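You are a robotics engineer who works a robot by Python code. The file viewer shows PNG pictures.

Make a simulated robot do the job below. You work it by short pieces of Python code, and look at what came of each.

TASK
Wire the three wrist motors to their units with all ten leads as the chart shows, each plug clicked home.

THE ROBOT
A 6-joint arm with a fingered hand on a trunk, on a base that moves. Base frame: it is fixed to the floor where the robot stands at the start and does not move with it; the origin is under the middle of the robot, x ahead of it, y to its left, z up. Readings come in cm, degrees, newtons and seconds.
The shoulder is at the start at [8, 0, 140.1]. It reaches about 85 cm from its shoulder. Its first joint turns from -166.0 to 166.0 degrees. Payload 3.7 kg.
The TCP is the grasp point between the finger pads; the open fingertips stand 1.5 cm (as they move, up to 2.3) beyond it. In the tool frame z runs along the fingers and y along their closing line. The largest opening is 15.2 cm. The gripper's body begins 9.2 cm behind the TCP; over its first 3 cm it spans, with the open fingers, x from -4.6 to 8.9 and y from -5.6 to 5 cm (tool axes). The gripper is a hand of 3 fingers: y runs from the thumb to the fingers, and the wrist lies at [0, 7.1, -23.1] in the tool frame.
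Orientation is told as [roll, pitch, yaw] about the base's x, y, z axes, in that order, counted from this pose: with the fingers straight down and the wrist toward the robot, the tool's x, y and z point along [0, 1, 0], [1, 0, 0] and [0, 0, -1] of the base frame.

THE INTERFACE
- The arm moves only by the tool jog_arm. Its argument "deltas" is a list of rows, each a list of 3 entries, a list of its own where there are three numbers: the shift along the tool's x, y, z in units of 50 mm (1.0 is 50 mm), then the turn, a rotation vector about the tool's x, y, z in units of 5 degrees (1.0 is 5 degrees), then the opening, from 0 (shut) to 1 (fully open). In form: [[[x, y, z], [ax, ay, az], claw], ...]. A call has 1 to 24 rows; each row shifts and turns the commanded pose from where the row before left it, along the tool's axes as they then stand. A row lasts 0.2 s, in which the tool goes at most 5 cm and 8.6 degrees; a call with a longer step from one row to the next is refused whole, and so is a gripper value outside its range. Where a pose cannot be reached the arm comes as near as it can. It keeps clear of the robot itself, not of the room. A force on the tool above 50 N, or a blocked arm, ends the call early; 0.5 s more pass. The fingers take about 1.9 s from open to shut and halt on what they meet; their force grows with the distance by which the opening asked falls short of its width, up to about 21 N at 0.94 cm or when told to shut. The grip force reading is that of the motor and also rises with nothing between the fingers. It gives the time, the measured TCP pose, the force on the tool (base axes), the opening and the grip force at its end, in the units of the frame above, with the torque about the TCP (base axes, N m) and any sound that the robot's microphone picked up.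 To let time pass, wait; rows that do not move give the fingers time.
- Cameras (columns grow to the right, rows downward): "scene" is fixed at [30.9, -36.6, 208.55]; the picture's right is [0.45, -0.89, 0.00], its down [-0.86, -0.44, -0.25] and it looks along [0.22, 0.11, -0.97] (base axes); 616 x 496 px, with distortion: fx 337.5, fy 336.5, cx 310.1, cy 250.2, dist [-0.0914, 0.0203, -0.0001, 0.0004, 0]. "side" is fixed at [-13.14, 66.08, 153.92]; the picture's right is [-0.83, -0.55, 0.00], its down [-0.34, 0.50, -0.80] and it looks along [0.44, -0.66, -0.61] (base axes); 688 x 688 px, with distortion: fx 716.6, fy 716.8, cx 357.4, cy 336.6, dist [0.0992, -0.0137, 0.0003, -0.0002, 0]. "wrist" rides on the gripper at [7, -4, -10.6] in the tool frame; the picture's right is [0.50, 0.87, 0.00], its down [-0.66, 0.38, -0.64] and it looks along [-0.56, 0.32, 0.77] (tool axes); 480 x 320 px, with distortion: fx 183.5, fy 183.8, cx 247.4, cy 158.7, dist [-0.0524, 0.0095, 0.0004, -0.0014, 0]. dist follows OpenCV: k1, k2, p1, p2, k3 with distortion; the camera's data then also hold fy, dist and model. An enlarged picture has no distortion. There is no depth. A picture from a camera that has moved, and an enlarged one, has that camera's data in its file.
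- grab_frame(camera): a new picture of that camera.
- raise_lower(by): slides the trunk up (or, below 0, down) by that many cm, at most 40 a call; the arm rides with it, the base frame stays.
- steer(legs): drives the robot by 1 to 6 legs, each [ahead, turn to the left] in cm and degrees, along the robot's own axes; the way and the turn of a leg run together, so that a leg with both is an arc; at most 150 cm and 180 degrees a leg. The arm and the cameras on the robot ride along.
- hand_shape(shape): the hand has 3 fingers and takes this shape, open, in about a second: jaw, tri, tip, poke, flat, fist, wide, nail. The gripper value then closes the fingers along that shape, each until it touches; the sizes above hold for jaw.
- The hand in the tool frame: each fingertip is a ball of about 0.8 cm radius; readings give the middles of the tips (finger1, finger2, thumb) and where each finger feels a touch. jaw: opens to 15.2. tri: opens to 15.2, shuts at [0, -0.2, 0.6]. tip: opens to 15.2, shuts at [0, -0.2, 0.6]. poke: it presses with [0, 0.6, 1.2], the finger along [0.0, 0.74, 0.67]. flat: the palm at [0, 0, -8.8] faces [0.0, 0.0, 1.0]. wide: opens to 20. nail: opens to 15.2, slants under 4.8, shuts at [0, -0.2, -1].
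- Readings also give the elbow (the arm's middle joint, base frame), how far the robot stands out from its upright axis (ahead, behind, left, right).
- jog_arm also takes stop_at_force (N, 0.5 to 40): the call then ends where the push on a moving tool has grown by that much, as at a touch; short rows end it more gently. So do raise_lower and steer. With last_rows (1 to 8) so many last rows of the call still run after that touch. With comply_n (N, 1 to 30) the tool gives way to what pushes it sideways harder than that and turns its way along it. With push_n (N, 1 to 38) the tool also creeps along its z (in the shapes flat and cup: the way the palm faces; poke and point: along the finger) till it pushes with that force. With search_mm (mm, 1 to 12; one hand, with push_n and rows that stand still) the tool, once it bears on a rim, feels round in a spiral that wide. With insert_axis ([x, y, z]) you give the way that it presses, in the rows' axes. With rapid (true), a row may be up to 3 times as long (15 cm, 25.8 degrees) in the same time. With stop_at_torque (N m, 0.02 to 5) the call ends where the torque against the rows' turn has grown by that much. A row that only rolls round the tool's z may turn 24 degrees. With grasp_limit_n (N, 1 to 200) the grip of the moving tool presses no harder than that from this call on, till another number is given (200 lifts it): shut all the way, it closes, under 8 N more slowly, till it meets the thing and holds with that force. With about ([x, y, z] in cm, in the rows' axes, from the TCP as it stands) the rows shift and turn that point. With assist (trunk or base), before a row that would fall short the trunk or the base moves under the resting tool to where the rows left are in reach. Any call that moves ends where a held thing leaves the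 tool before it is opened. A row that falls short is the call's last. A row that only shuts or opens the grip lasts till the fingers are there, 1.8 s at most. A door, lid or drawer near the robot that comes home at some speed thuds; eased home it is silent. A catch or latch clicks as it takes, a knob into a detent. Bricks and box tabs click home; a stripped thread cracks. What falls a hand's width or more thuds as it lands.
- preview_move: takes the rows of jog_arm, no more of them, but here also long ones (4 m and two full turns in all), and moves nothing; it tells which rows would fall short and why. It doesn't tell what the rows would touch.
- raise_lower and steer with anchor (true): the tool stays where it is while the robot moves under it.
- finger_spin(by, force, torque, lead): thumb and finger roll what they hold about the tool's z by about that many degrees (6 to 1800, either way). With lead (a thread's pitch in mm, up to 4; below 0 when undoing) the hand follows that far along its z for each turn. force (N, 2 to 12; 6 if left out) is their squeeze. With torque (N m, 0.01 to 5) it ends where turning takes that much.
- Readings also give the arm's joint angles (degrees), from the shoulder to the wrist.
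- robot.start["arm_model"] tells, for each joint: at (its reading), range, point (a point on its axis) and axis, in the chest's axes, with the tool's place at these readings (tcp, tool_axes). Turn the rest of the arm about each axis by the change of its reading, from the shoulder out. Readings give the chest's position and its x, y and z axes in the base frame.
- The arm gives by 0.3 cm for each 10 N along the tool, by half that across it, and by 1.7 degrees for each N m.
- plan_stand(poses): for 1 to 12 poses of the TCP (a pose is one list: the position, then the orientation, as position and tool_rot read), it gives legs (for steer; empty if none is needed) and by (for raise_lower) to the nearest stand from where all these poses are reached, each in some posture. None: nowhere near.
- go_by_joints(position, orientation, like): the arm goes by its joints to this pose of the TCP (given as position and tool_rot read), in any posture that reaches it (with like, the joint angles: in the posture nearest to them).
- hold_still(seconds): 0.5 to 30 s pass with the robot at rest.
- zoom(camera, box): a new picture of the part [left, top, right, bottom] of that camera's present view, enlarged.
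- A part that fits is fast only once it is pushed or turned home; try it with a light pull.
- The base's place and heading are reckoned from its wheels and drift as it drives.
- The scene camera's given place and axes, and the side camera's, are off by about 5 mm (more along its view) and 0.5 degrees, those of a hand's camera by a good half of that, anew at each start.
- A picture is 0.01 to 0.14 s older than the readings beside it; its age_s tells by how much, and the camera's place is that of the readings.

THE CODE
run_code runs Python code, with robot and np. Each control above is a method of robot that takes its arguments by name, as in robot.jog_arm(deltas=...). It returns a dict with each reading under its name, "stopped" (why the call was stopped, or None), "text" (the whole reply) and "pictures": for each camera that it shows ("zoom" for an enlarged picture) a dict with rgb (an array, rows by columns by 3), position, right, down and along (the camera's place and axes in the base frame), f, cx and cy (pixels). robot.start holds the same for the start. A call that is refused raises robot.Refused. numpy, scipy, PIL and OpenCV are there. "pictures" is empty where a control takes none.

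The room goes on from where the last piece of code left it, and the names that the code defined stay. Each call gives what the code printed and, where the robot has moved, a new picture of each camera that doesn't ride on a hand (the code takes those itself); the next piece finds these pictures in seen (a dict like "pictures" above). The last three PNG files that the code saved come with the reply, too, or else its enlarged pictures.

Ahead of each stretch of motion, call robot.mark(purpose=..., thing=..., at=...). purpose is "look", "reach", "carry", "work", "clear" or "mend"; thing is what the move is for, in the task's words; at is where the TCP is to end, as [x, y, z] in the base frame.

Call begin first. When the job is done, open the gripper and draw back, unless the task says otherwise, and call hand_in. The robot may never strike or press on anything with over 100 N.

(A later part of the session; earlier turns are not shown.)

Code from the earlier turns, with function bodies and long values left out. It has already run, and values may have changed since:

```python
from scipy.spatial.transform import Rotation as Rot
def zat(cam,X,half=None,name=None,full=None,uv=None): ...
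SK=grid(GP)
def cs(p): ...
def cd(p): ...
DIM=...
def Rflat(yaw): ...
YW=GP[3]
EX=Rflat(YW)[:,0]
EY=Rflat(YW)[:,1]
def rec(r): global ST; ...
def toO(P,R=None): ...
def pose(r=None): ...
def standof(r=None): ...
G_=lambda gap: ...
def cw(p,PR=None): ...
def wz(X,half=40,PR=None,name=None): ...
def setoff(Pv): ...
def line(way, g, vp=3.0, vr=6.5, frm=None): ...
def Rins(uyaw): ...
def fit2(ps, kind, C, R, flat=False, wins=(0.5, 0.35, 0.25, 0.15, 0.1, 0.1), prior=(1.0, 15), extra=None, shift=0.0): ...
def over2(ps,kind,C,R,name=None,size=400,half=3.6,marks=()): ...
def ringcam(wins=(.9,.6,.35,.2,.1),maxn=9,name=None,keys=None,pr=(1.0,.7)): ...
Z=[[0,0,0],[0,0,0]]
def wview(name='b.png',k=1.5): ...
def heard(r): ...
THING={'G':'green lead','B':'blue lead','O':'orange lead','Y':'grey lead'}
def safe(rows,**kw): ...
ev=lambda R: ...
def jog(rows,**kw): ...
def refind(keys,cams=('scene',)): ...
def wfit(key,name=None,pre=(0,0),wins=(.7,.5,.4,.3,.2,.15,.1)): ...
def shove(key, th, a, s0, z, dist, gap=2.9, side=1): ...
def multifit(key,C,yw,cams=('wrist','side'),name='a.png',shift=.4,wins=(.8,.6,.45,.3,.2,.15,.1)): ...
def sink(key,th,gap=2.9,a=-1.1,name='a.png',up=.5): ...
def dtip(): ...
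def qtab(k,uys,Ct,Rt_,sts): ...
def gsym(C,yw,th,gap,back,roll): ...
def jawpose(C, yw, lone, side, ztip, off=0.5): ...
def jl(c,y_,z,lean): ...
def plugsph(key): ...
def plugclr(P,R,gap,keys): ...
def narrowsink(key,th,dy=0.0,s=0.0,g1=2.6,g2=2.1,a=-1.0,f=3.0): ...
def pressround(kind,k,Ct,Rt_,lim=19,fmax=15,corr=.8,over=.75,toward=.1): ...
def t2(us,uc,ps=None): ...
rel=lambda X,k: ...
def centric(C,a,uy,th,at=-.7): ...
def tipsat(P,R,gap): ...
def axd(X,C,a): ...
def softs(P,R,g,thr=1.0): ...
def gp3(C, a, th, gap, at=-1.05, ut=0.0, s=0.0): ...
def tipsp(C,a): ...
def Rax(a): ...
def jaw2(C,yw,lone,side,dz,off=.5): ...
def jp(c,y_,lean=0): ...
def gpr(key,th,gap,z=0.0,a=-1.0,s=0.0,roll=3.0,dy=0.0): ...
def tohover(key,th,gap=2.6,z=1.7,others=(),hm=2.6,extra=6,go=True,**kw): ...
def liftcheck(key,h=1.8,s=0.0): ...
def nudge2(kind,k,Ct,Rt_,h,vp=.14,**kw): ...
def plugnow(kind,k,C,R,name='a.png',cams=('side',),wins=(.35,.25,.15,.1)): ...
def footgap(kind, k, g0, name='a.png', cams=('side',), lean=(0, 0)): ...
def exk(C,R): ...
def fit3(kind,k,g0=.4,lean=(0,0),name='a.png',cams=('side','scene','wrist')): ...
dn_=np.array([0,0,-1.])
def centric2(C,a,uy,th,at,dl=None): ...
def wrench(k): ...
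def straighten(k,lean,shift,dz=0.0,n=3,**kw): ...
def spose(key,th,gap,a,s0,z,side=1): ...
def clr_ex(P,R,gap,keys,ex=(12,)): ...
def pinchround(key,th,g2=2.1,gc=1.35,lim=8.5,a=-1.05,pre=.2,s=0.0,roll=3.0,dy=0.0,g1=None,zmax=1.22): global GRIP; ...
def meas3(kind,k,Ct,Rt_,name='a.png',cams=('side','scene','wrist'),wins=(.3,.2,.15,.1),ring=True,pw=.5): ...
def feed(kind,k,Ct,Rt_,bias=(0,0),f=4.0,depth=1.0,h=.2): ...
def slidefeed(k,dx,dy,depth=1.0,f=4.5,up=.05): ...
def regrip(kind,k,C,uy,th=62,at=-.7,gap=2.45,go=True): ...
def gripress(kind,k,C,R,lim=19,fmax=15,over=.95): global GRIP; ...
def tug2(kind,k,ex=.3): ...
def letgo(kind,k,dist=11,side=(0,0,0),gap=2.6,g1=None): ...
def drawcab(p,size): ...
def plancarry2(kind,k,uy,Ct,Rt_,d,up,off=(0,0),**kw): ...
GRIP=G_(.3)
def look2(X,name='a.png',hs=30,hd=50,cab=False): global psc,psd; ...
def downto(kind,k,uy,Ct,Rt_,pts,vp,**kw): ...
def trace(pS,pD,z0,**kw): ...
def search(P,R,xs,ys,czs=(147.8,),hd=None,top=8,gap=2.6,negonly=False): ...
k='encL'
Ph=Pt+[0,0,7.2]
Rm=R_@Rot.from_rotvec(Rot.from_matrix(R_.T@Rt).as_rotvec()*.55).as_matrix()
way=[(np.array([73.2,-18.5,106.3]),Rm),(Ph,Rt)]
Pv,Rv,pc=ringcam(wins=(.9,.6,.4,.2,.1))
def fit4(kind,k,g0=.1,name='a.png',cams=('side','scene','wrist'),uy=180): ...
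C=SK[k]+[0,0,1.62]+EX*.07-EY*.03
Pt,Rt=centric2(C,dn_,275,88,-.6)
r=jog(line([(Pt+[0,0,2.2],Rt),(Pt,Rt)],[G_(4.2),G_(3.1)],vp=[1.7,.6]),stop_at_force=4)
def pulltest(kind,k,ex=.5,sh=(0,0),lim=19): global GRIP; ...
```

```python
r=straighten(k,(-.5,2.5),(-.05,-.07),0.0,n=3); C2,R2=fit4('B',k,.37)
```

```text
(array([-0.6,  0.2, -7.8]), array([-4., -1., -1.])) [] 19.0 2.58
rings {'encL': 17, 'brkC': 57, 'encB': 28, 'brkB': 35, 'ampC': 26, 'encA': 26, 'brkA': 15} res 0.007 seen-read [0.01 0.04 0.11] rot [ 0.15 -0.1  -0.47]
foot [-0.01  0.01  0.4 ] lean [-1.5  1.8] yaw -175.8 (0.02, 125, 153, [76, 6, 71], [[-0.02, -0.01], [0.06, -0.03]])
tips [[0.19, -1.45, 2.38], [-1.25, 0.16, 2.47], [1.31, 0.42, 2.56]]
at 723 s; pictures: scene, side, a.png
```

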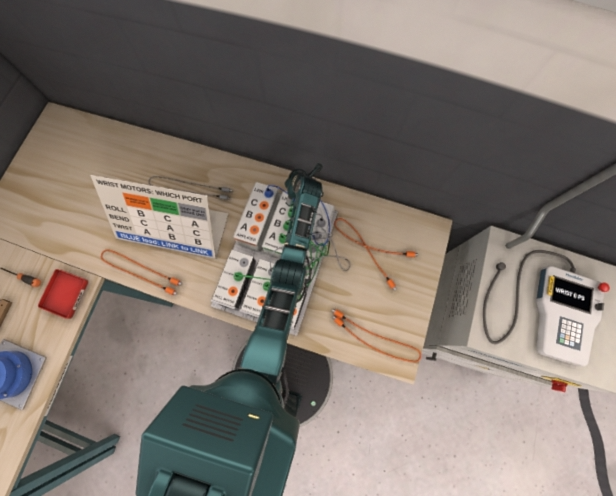

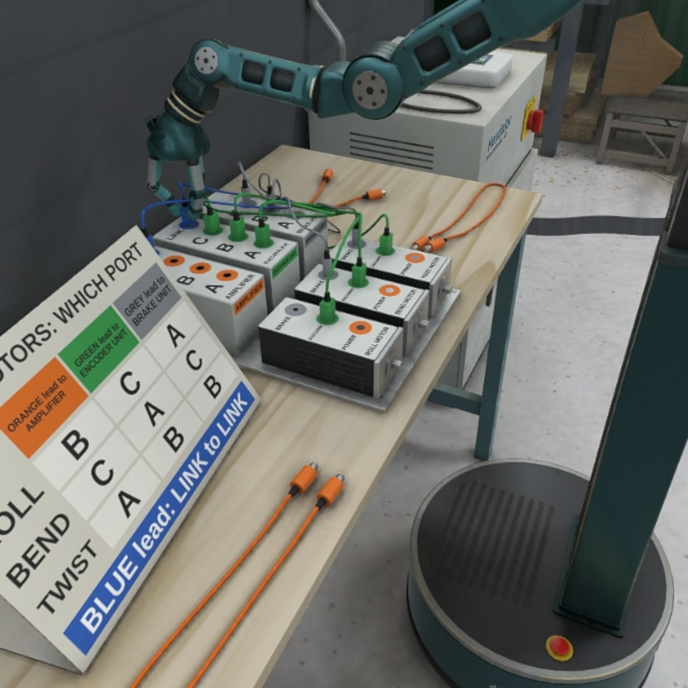

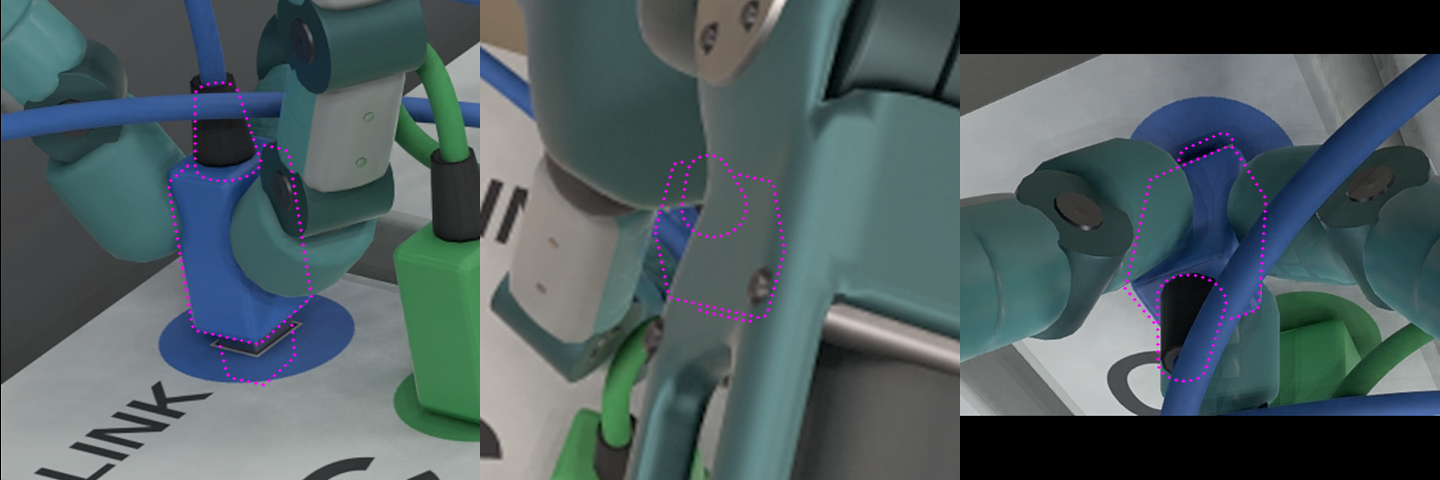

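```python
P_,R_=pose(); r=jog(line([(P_-[0,0,.55]+EX*.03,R_),(P_-[0,0,1.6]+EX*.05,R_)],0.0,vp=[.28,.17])+[Z+[0.0]]*2); print(wrench(k),heard(r)); C2,R2=fit4('B',k,.05)
```

```text
(array([-2.4, -1.1,  9.5]), array([-2., -2., -4.])) []
rings {'encL': 11, 'encC': 14, 'brkC': 58, 'encB': 28, 'brkB': 34, 'ampC': 29, 'encA': 25, 'brkA': 15} res 0.007 seen-read [-0.02 -0.02 -0.01] rot [ 0.27 -0.1  -0.38]
foot [-0.01 -0.01  0.13] lean [0.1 2. ] yaw -174.7 (0.017, 120, 139, [70, 5, 64], [[0.01, 0.01], [0.05, -0.02]])
tips [[0.23, -1.46, 1.92], [-1.19, 0.13, 2.06], [1.22, 0.32, 2.08]]
at 726 s; pictures: scene, side, a.png
```

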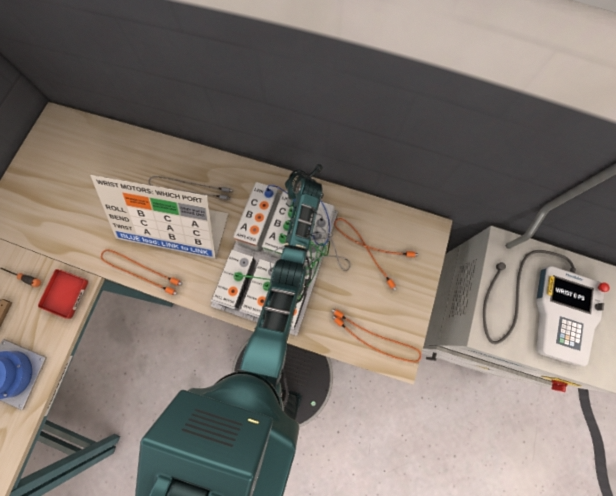

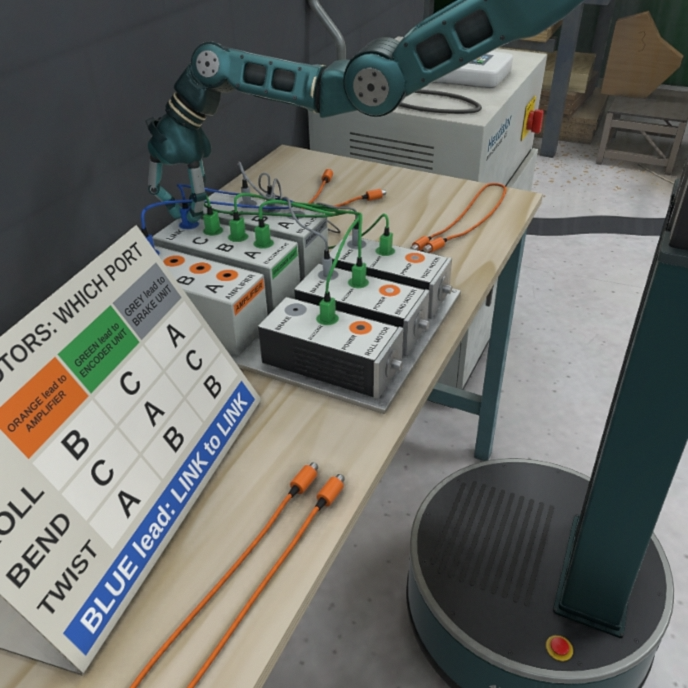

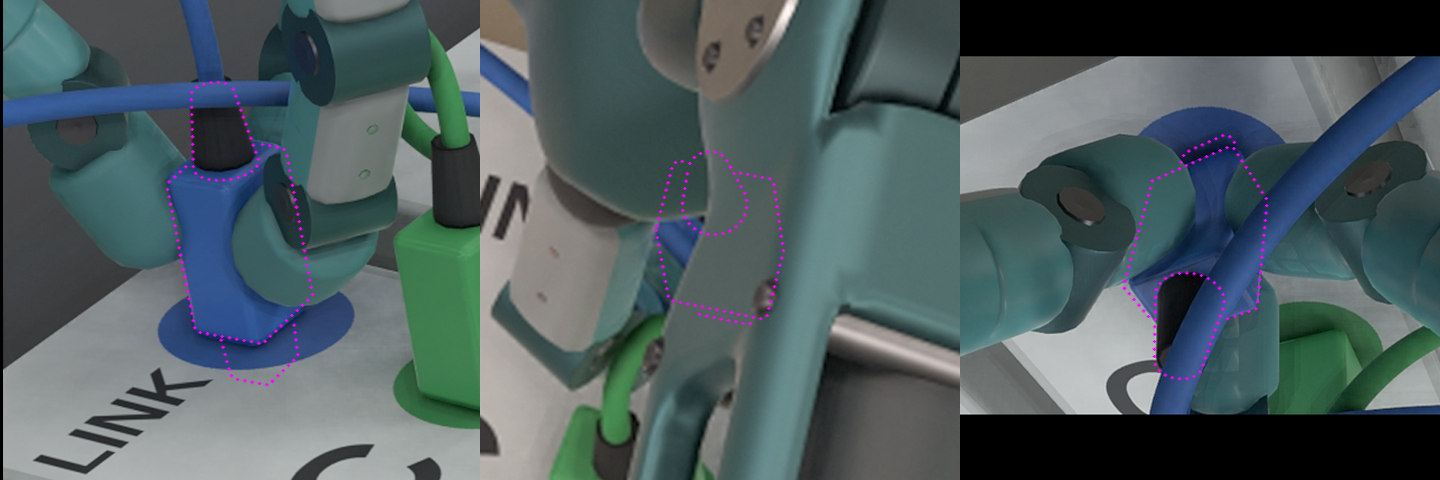

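```python
P_,R_=pose(); R1=Rot.from_rotvec([0,0,np.radians(-3)]).as_matrix()@R_
r=jog(line([(P_-[0,0,.1]-EX*.1-EY*.04,R1),(P_-[0,0,.42]-EX*.1-EY*.04,R1)],0.0,vp=[.1,.16],vr=1.6)+[Z+[0.0]]*2); print(wrench(k),heard(r)); C2,R2=fit4('B',k,.05)
```

```text
(array([-3.5, -1.6, 14.5]), array([-0., -6.,  4.])) []
rings {'encC': 9, 'brkC': 58, 'encB': 29, 'brkB': 28, 'ampC': 34, 'encA': 26, 'brkA': 19} res 0.007 seen-read [-0.06 -0.09  0.02] rot [ 0.11 -0.06 -0.58]
foot [-0.02 -0.01  0.1 ] lean [-0.5  1.3] yaw -174.9 (0.017, 121, 156, [84, 7, 65], [[0.02, 0.03], [0.04, 0.01]])
tips [[-0.01, -1.39, 1.97], [-1.23, 0.14, 1.95], [1.18, 0.22, 1.99]]
at 727 s; pictures: scene, side, a.png
```

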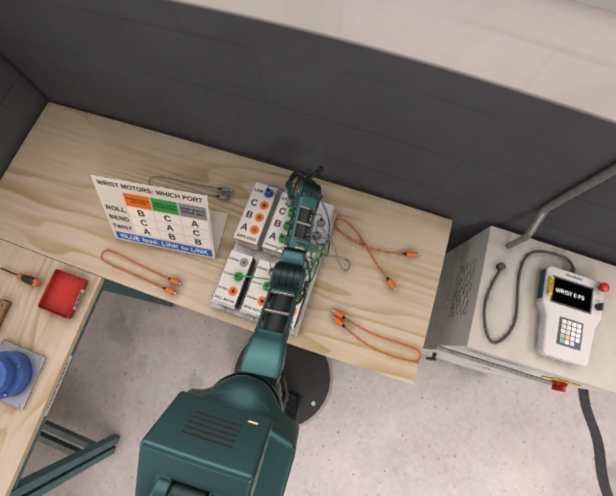

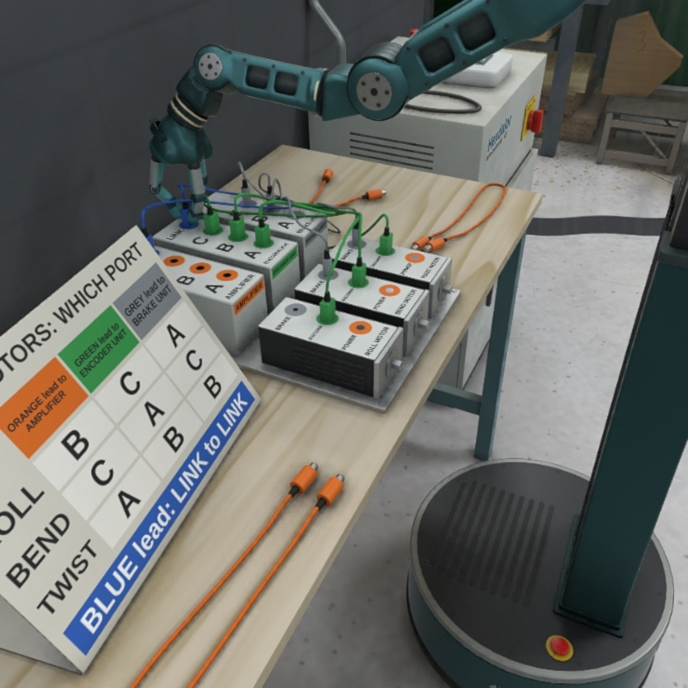

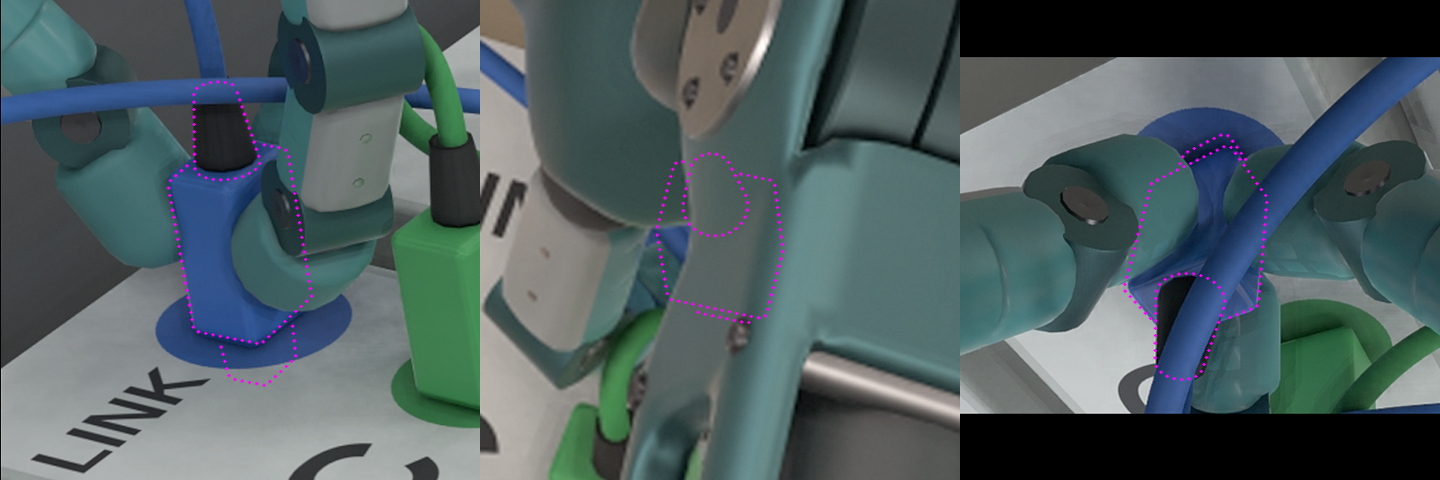

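```python
P_,R_=pose(); r=jog(line([(P_+[0,0,1.0],R_),(P_+[0,0,1.28],R_)],0.0,vp=[.34,.14])+[Z+[0.0]]*2); print(wrench(k),heard(r)); C2,R2=fit4('B',k,.1)
```

```text
(array([-0.3, -1.7, -0. ]), array([ 4., -1.,  1.])) []
rings {'brkC': 58, 'encB': 29, 'brkB': 32, 'ampC': 34, 'encA': 26, 'brkA': 20} res 0.007 seen-read [-0.05  0.08 -0.12] rot [ 0.23 -0.1  -0.46]
foot [-0.03 -0.02  0.08] lean [0.1 0.7] yaw -177.2 (0.022, 116, 159, [83, 7, 69], [[0.02, 0.03], [0.0, 0.02]])
tips [[0.09, -1.44, 1.98], [-1.25, 0.13, 2.07], [1.16, 0.2, 2.07]]
at 729 s; pictures: scene, side, a.png
```

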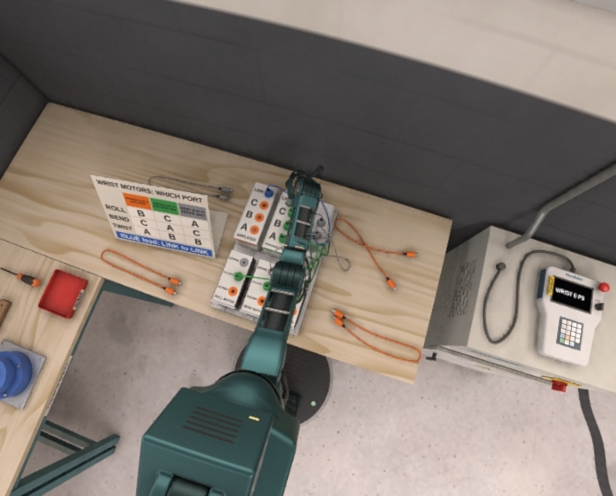

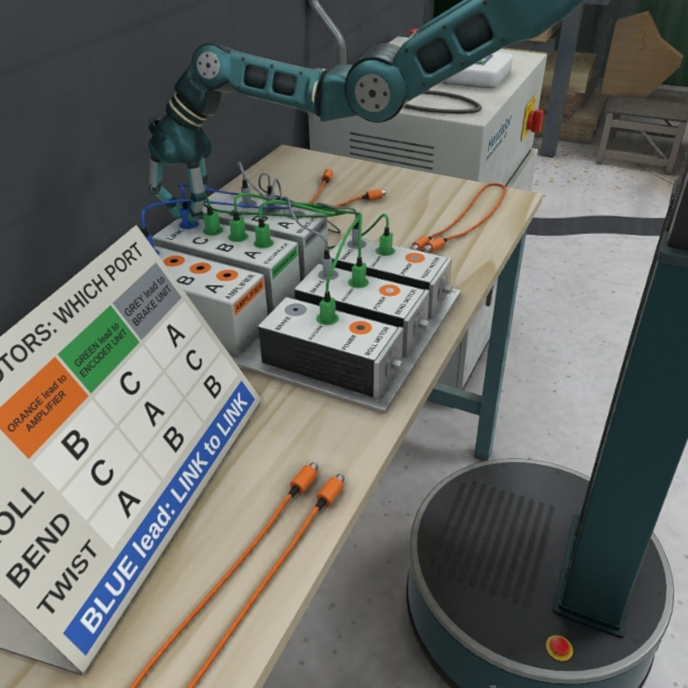

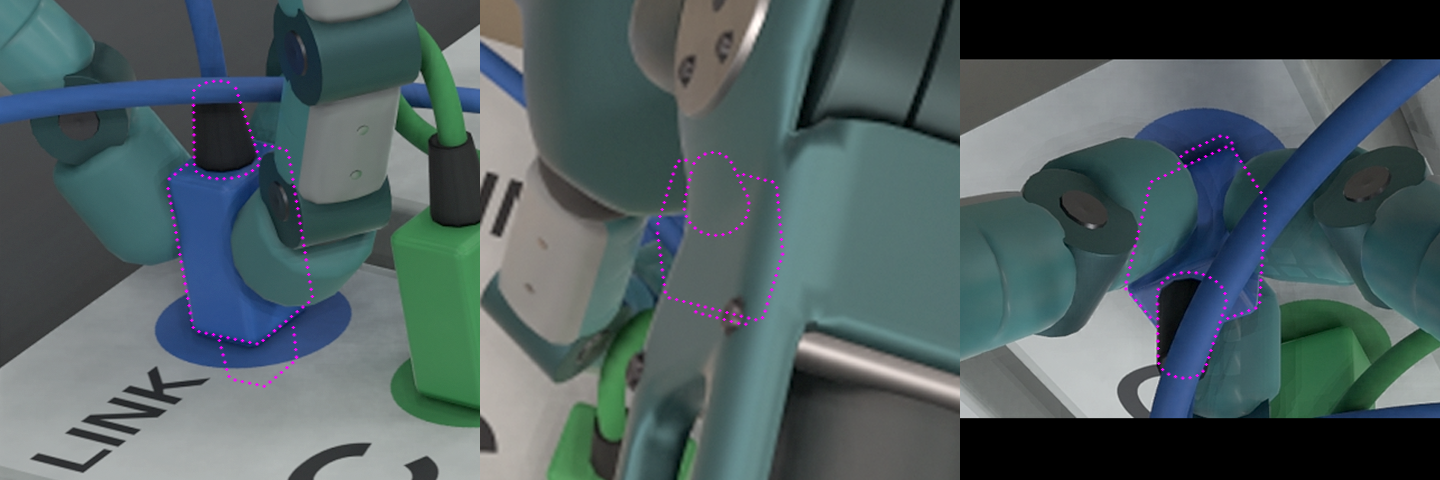

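```python
P_,R_=pose(); r=jog(line([(P_+[0,0,.36]-EY*.09,R_)],0.0,vp=.14)+[Z+[0.0]]*2); print(wrench(k),heard(r)); C2,R2=fit4('B',k,.1)
```

```text
(array([-0.4, -0.1, -5.9]), array([ 6., -1., -2.])) []
rings {'encL': 13, 'encC': 19, 'brkC': 57, 'encB': 29, 'brkB': 33, 'ampC': 34, 'encA': 26, 'brkA': 19} res 0.006 seen-read [-0.05  0.06  0.08] rot [ 0.2  -0.16 -0.4 ]
foot [-0.02  0.01  0.13] lean [-1.2  2.5] yaw -175.8 (0.019, 123, 153, [75, 8, 70], [[-0.04, -0.02], [0.06, -0.02]])
tips [[0.12, -1.45, 2.05], [-1.15, 0.2, 2.1], [1.19, 0.19, 2.13]]
at 730 s; pictures: scene, side, a.png
```

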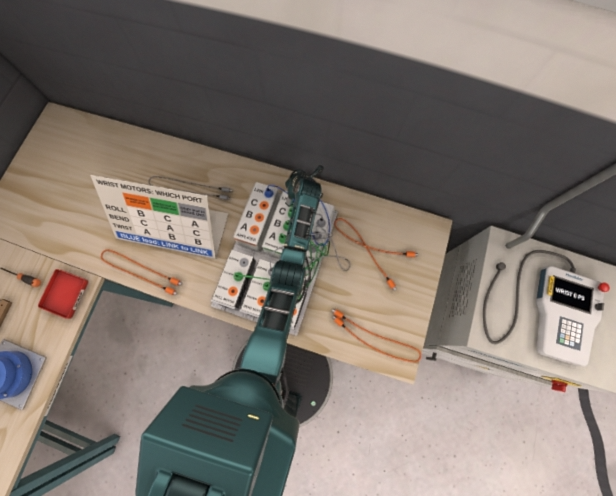

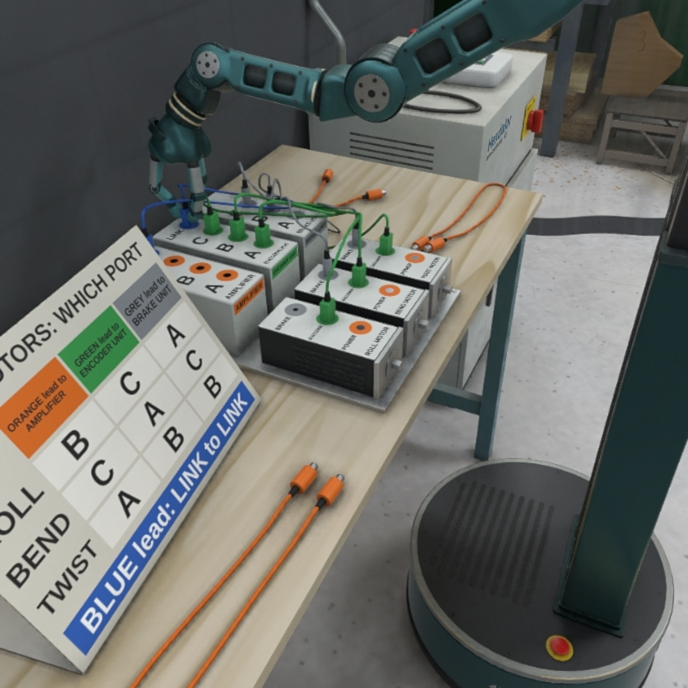

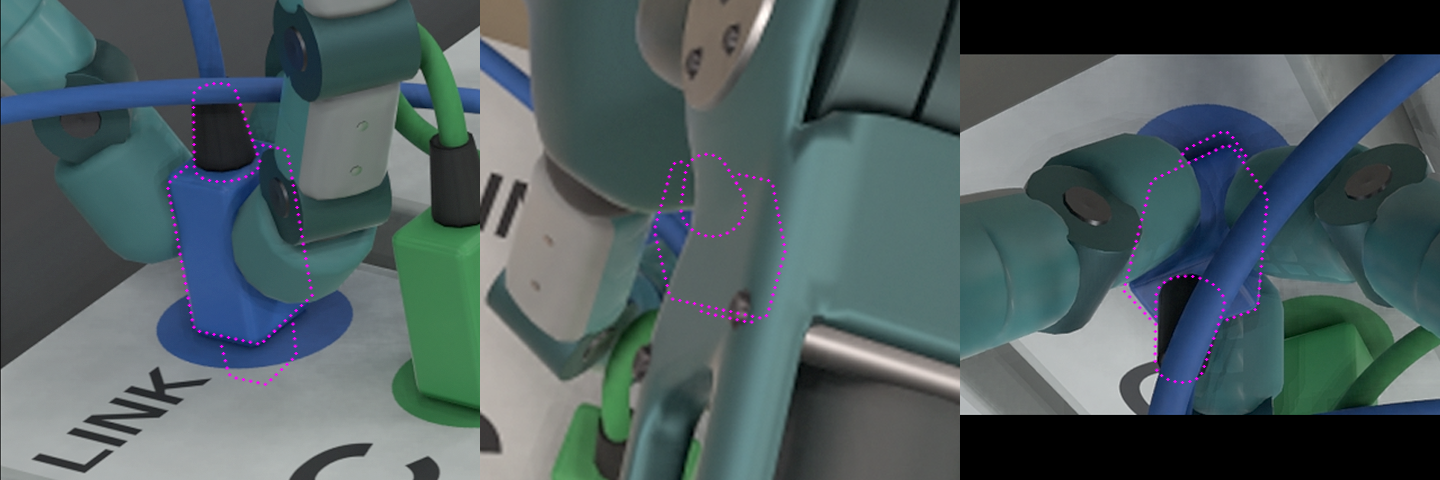

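```python
P_,R_=pose(); P1=P_-[0,0,.4]; Pu=P1+[0,0,6.6]; robot.mark(purpose='clear',thing=THING['B'],at=toO(Pu).tolist())
rows=line([(P1,R_)],0.0,vp=.4)+[Z+[G_(2.6)]]*2+line([(P1+[0,0,1.0],R_),(P1+[0,0,2.2],R_),(Pu,R_)],[G_(2.6),G_(4.0),G_(4.0)],vp=[.5,.6,1.5],frm=(P1,R_))
r=jog(rows); print(r['force'],heard(r)); C2,R2=fit4('B',k,.1,name=None)
k='encC'; C=SK[k]+[0,0,1.65]; Pt,Rt=centric2(C,dn_,270,88,-.8); robot.mark(purpose='reach',thing=THING['G'],at=toO(Pt).tolist())
r=safe(line([(Pt+[0,0,6.0],Rt)],G_(3.4),vp=1.5)); C2,R2=fit4('G',k,.1); wview('b.png',2)
for z,g in ((4,3.4),(2,3.0),(0,2.6)): print(softs(Pt+[0,0,z],Rt,g,.4))
```

```text
[-0.5, 1.0, 0.1] []
rings {'encL': 52, 'encC': 23, 'brkC': 58, 'ampL': 18, 'encB': 39, 'brkB': 34, 'ampC': 50, 'encA': 26} res 0.006 seen-read [-0.06 -0.06  0.1 ] rot [ 0.18 -0.06 -0.45]
foot [-0.  -0.   0.1] lean [ 2.5 -1.5] yaw -171.9 (0.019, 181, 215, [120, 7, 88], [[0.03, -0.01], [-0.0, 0.08]])
tips [[0.02, -3.27, 8.09], [-2.61, 0.92, 8.5], [2.3, 1.03, 8.45]]
rings {'encL': 44, 'encC': 31, 'brkC': 58, 'encB': 28, 'brkB': 30, 'ampL': 56, 'encA': 34, 'brkA': 20} res 0.010 seen-read [ 0.17 -0.08 -0.07] rot [ 0.21 -0.15 -0.48]
foot [0.   0.01 0.13] lean [0.2 1.8] yaw -178.9 (0.014, 206, 245, [141, 0, 104], [[-0.0, 0.0], [0.03, -0.02]])
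tips [[0.03, -2.59, 8.44], [-2.08, 1.16, 8.6], [2.29, 1.21, 8.55]]
({}, {'encL': (1.9, 12), 'encC': (1.8, 0), 'encB': (1.9, 6)})
({'B': (-0.2, 13)}, {'encL': (1.1, 12), 'encC': (0.7, 0), 'encB': (1.1, 6)})
({'B': (-0.5, 14)}, {'units': (1.4, 0), 'encL': (0.4, 13), 'encC': (0.4, 6), 'encB': (0.4, 7)})
at 735 s; pictures: scene, side, a.png, b.png
```

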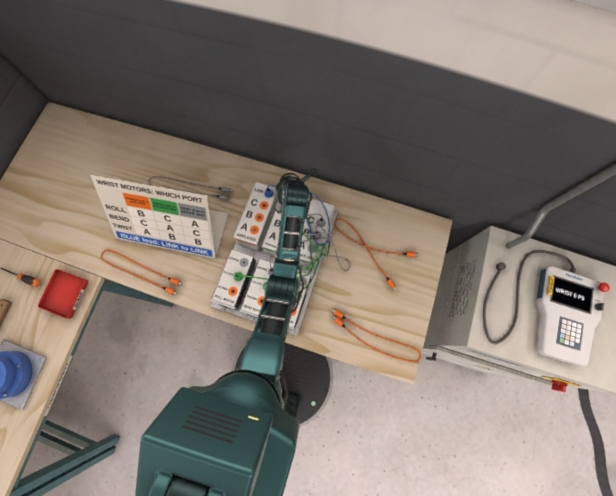

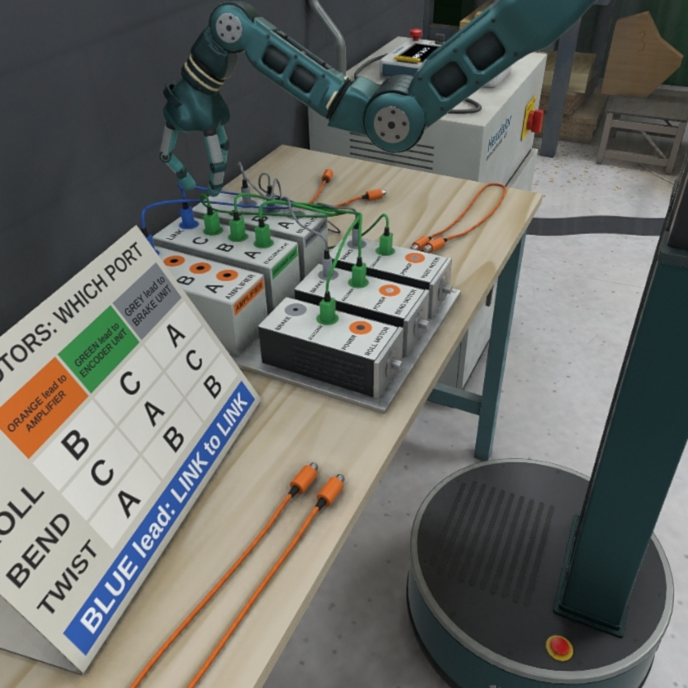

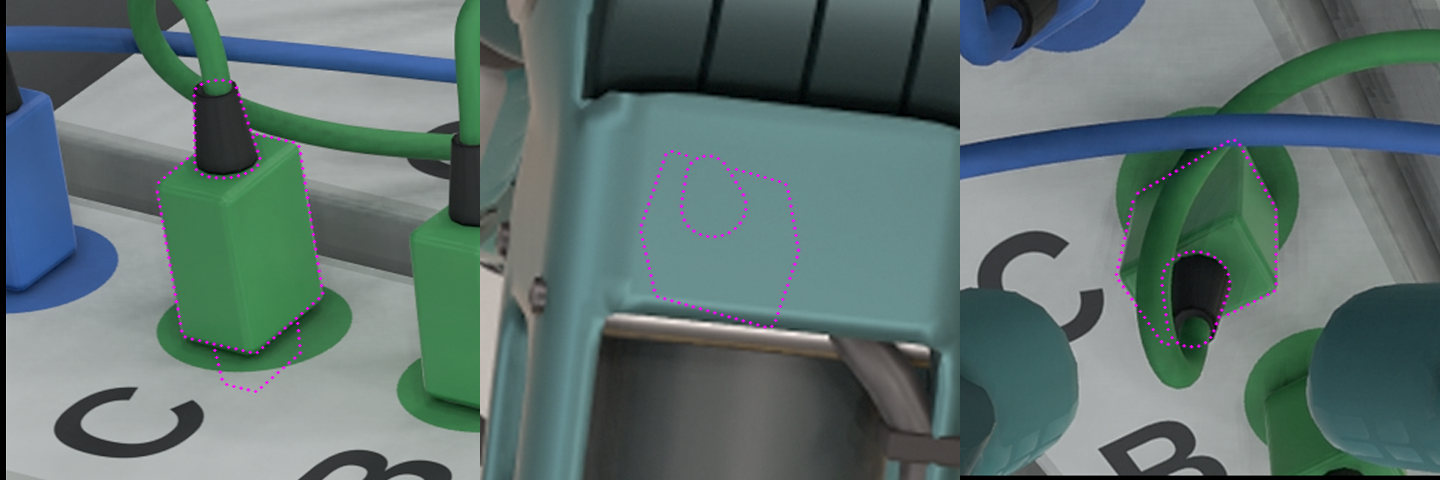

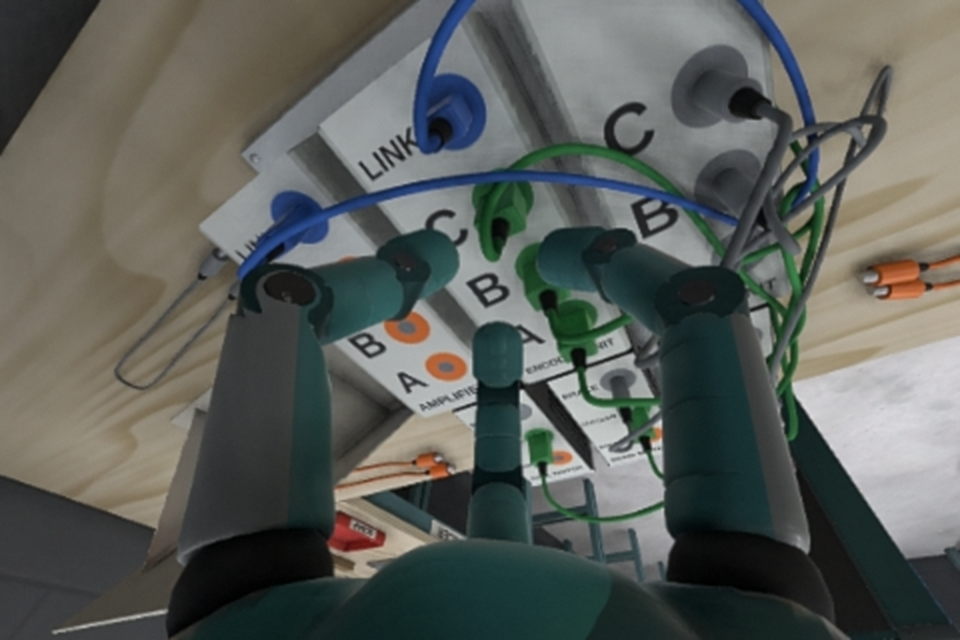

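```python
Pt,Rt=centric2(C+EY*.05,dn_,270,88,-.85)
r=jog(line([(Pt+[0,0,2.4],Rt),(Pt,Rt)],[G_(3.4),G_(2.7)],vp=[1.5,.6]),stop_at_force=4); print(r['force'],r.get('touch'))
C2,R2=fit4('G',k,name='b.png')
if not r['stopped']: C2,R2=pulltest('G',k,.33,(0,-.05))
```

```text
[-0.2, 0.0, 0.4] None
rings {'encL': 55, 'brkC': 58, 'encB': 35, 'brkB': 34, 'ampL': 37, 'ampC': 19, 'encA': 26, 'brkA': 33} res 0.007 seen-read [-0.06 -0.   -0.13] rot [ 0.17 -0.05 -0.36]
foot [-0.    0.01  0.14] lean [-0.1  2.1] yaw -178.3 (0.02, 170, 201, [103, 0, 98], [[0.0, -0.0], [0.01, -0.02]])
tips [[0.07, -2.05, 2.37], [-1.85, 1.18, 2.6], [1.84, 1.14, 2.4]]
grip (array([ 0.1, -0.5, -0. ]), array([-1.,  2., -3.])) 19.0 2.81 [[0.81, 0.55, 0.6], [-1.04, 0.28, 0.55], [-0.35, -0.94, 0.59]] []
pull (array([-0.3, -2.1, -7.3]), array([ 1., -2.,  0.])) 19.2 []
rings {'encL': 52, 'brkC': 58, 'encB': 20, 'brkB': 37, 'ampL': 45, 'encA': 26, 'brkA': 26} res 0.009 seen-read [0.07 0.09 0.02] rot [ 0.16 -0.04 -0.48]
foot [-0.    0.04  0.16] lean [-0.2  3.7] yaw -179.1 (0.019, 125, 159, [99, 0, 60], [[-0.0, 0.0], [-0.02, 0.01]])
tips [[0.06, -1.46, 2.54], [-1.41, 0.79, 2.54], [1.4, 0.72, 2.55]]
at 740 s; pictures: scene, side, b.png, a.png
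```

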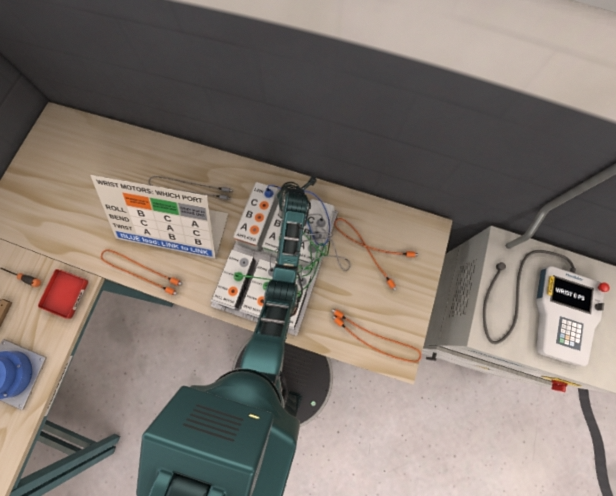

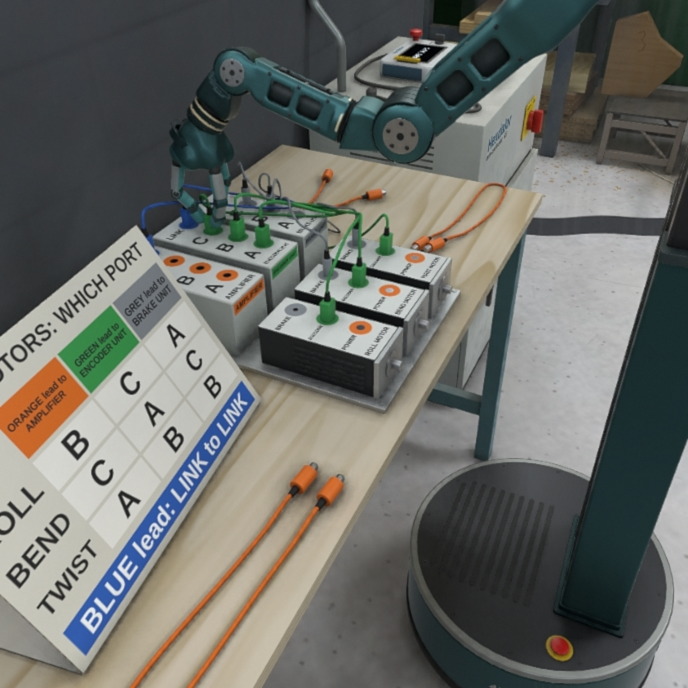

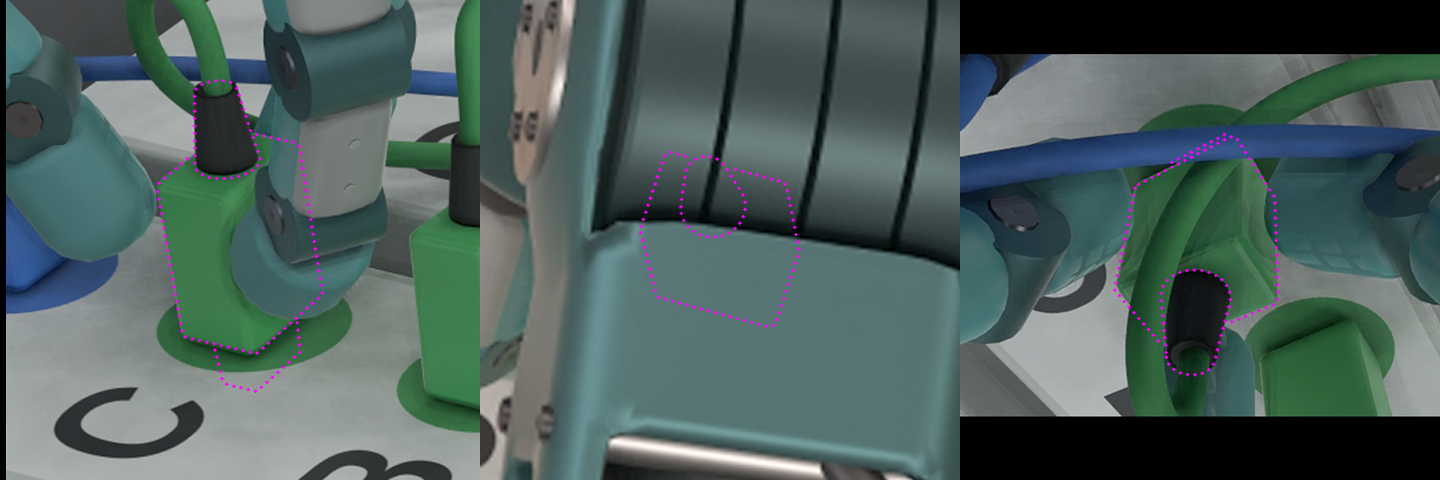

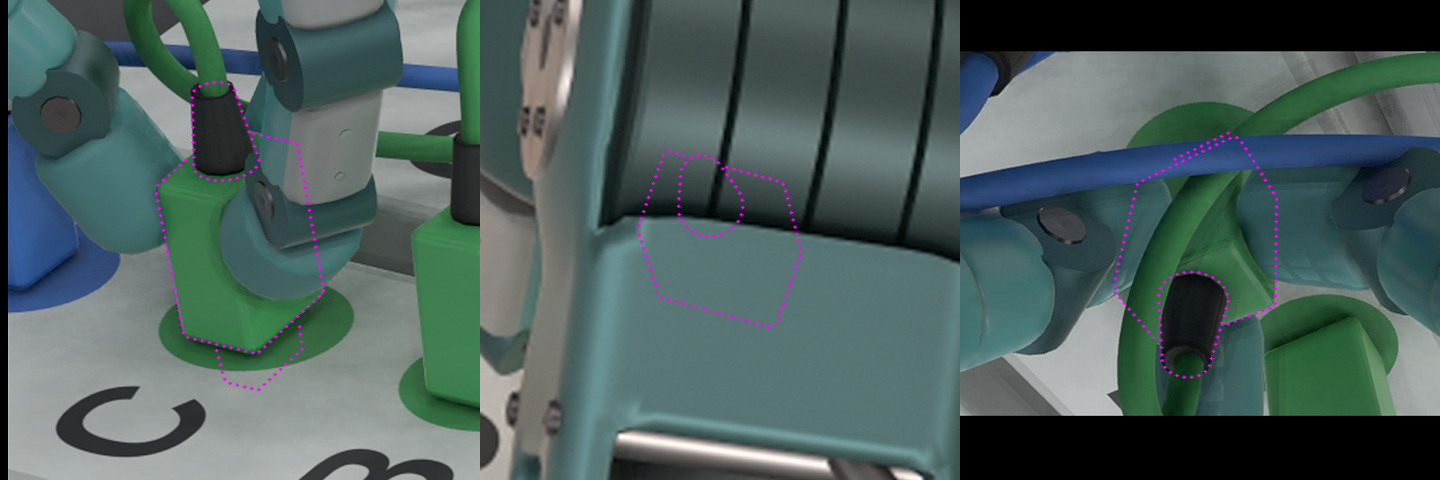

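```python
P_,R_=pose(); r=jog(line([(P_-[0,0,.4]-EY*.1,R_),(P_-[0,0,1.3]-EY*.12-EX*.04,R_)],0.0,vp=[.22,.2])+[Z+[0.0]]*2); print(wrench(k),heard(r)); C2,R2=fit4('G',k,.05)
```

```text
(array([-1.6, -0.9,  9.6]), array([ 4., -3., -0.])) []
rings {'encL': 58, 'brkC': 58, 'encB': 30, 'brkB': 37, 'ampL': 48, 'encA': 27, 'brkA': 33} res 0.008 seen-read [ 0.02 -0.01  0.03] rot [ 0.13 -0.04 -0.46]
foot [0.01 0.02 0.12] lean [2.4 2.8] yaw -180.1 (0.016, 106, 140, [107, 1, 32], [[0.0, 0.01], [0.04, 0.03]])
tips [[0.1, -1.45, 2.4], [-1.36, 0.75, 2.34], [1.45, 0.63, 2.46]]
at 742 s; pictures: scene, side, a.png
```

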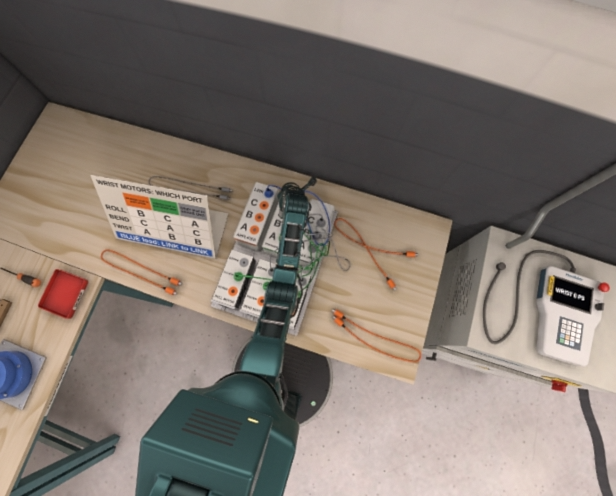

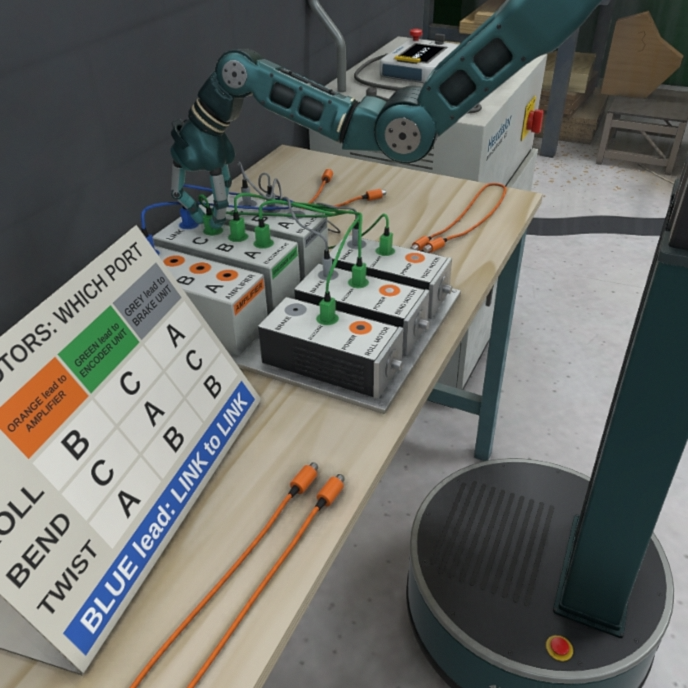

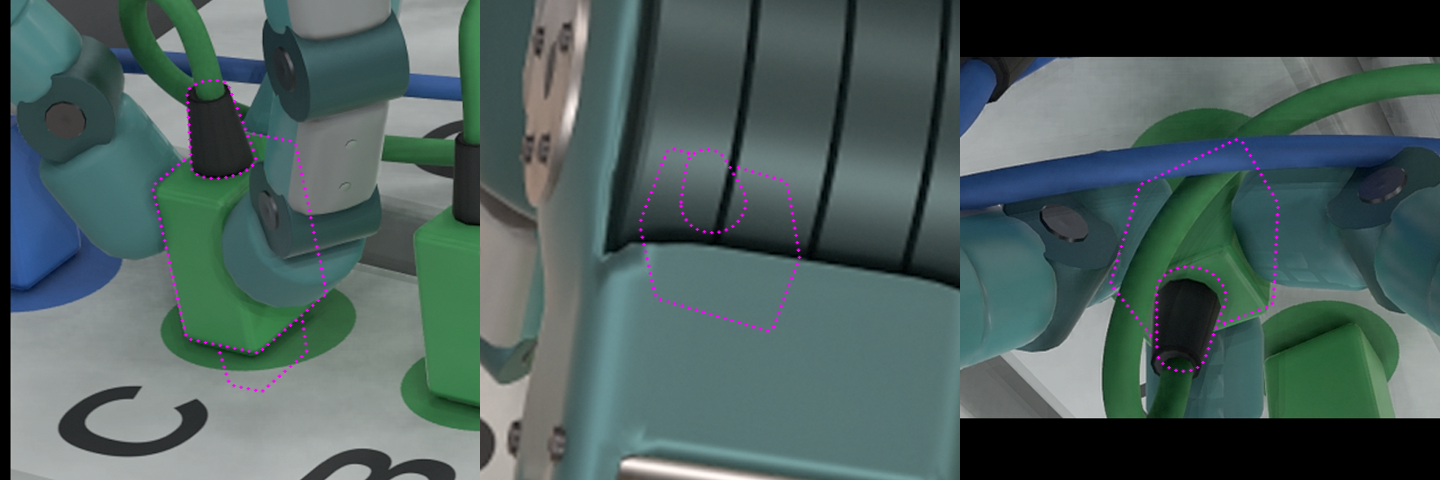

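```python
P_,R_=pose(); r=jog(line([(P_-[0,0,.45]-EY*.07-EX*.16,R_)],0.0,vp=.17)+[Z+[0.0]]*2); print(wrench(k),heard(r)); C2,R2=fit4('G',k,.05)
```

```text
(array([-0.5, -1.2, 14.4]), array([ 5., -4., -1.])) []
rings {'encL': 48, 'brkC': 58, 'encB': 20, 'brkB': 38, 'ampL': 49, 'encA': 27, 'brkA': 32} res 0.007 seen-read [-0.03  0.01 -0.02] rot [ 0.09 -0.03 -0.29]
foot [-0.    0.04  0.13] lean [0.2 2.9] yaw -176.0 (0.021, 140, 173, [106, 0, 67], [[-0.0, -0.0], [-0.02, 0.05]])
tips [[0.03, -1.47, 2.31], [-1.39, 0.74, 2.34], [1.4, 0.54, 2.37]]
at 743 s; pictures: scene, side, a.png
```

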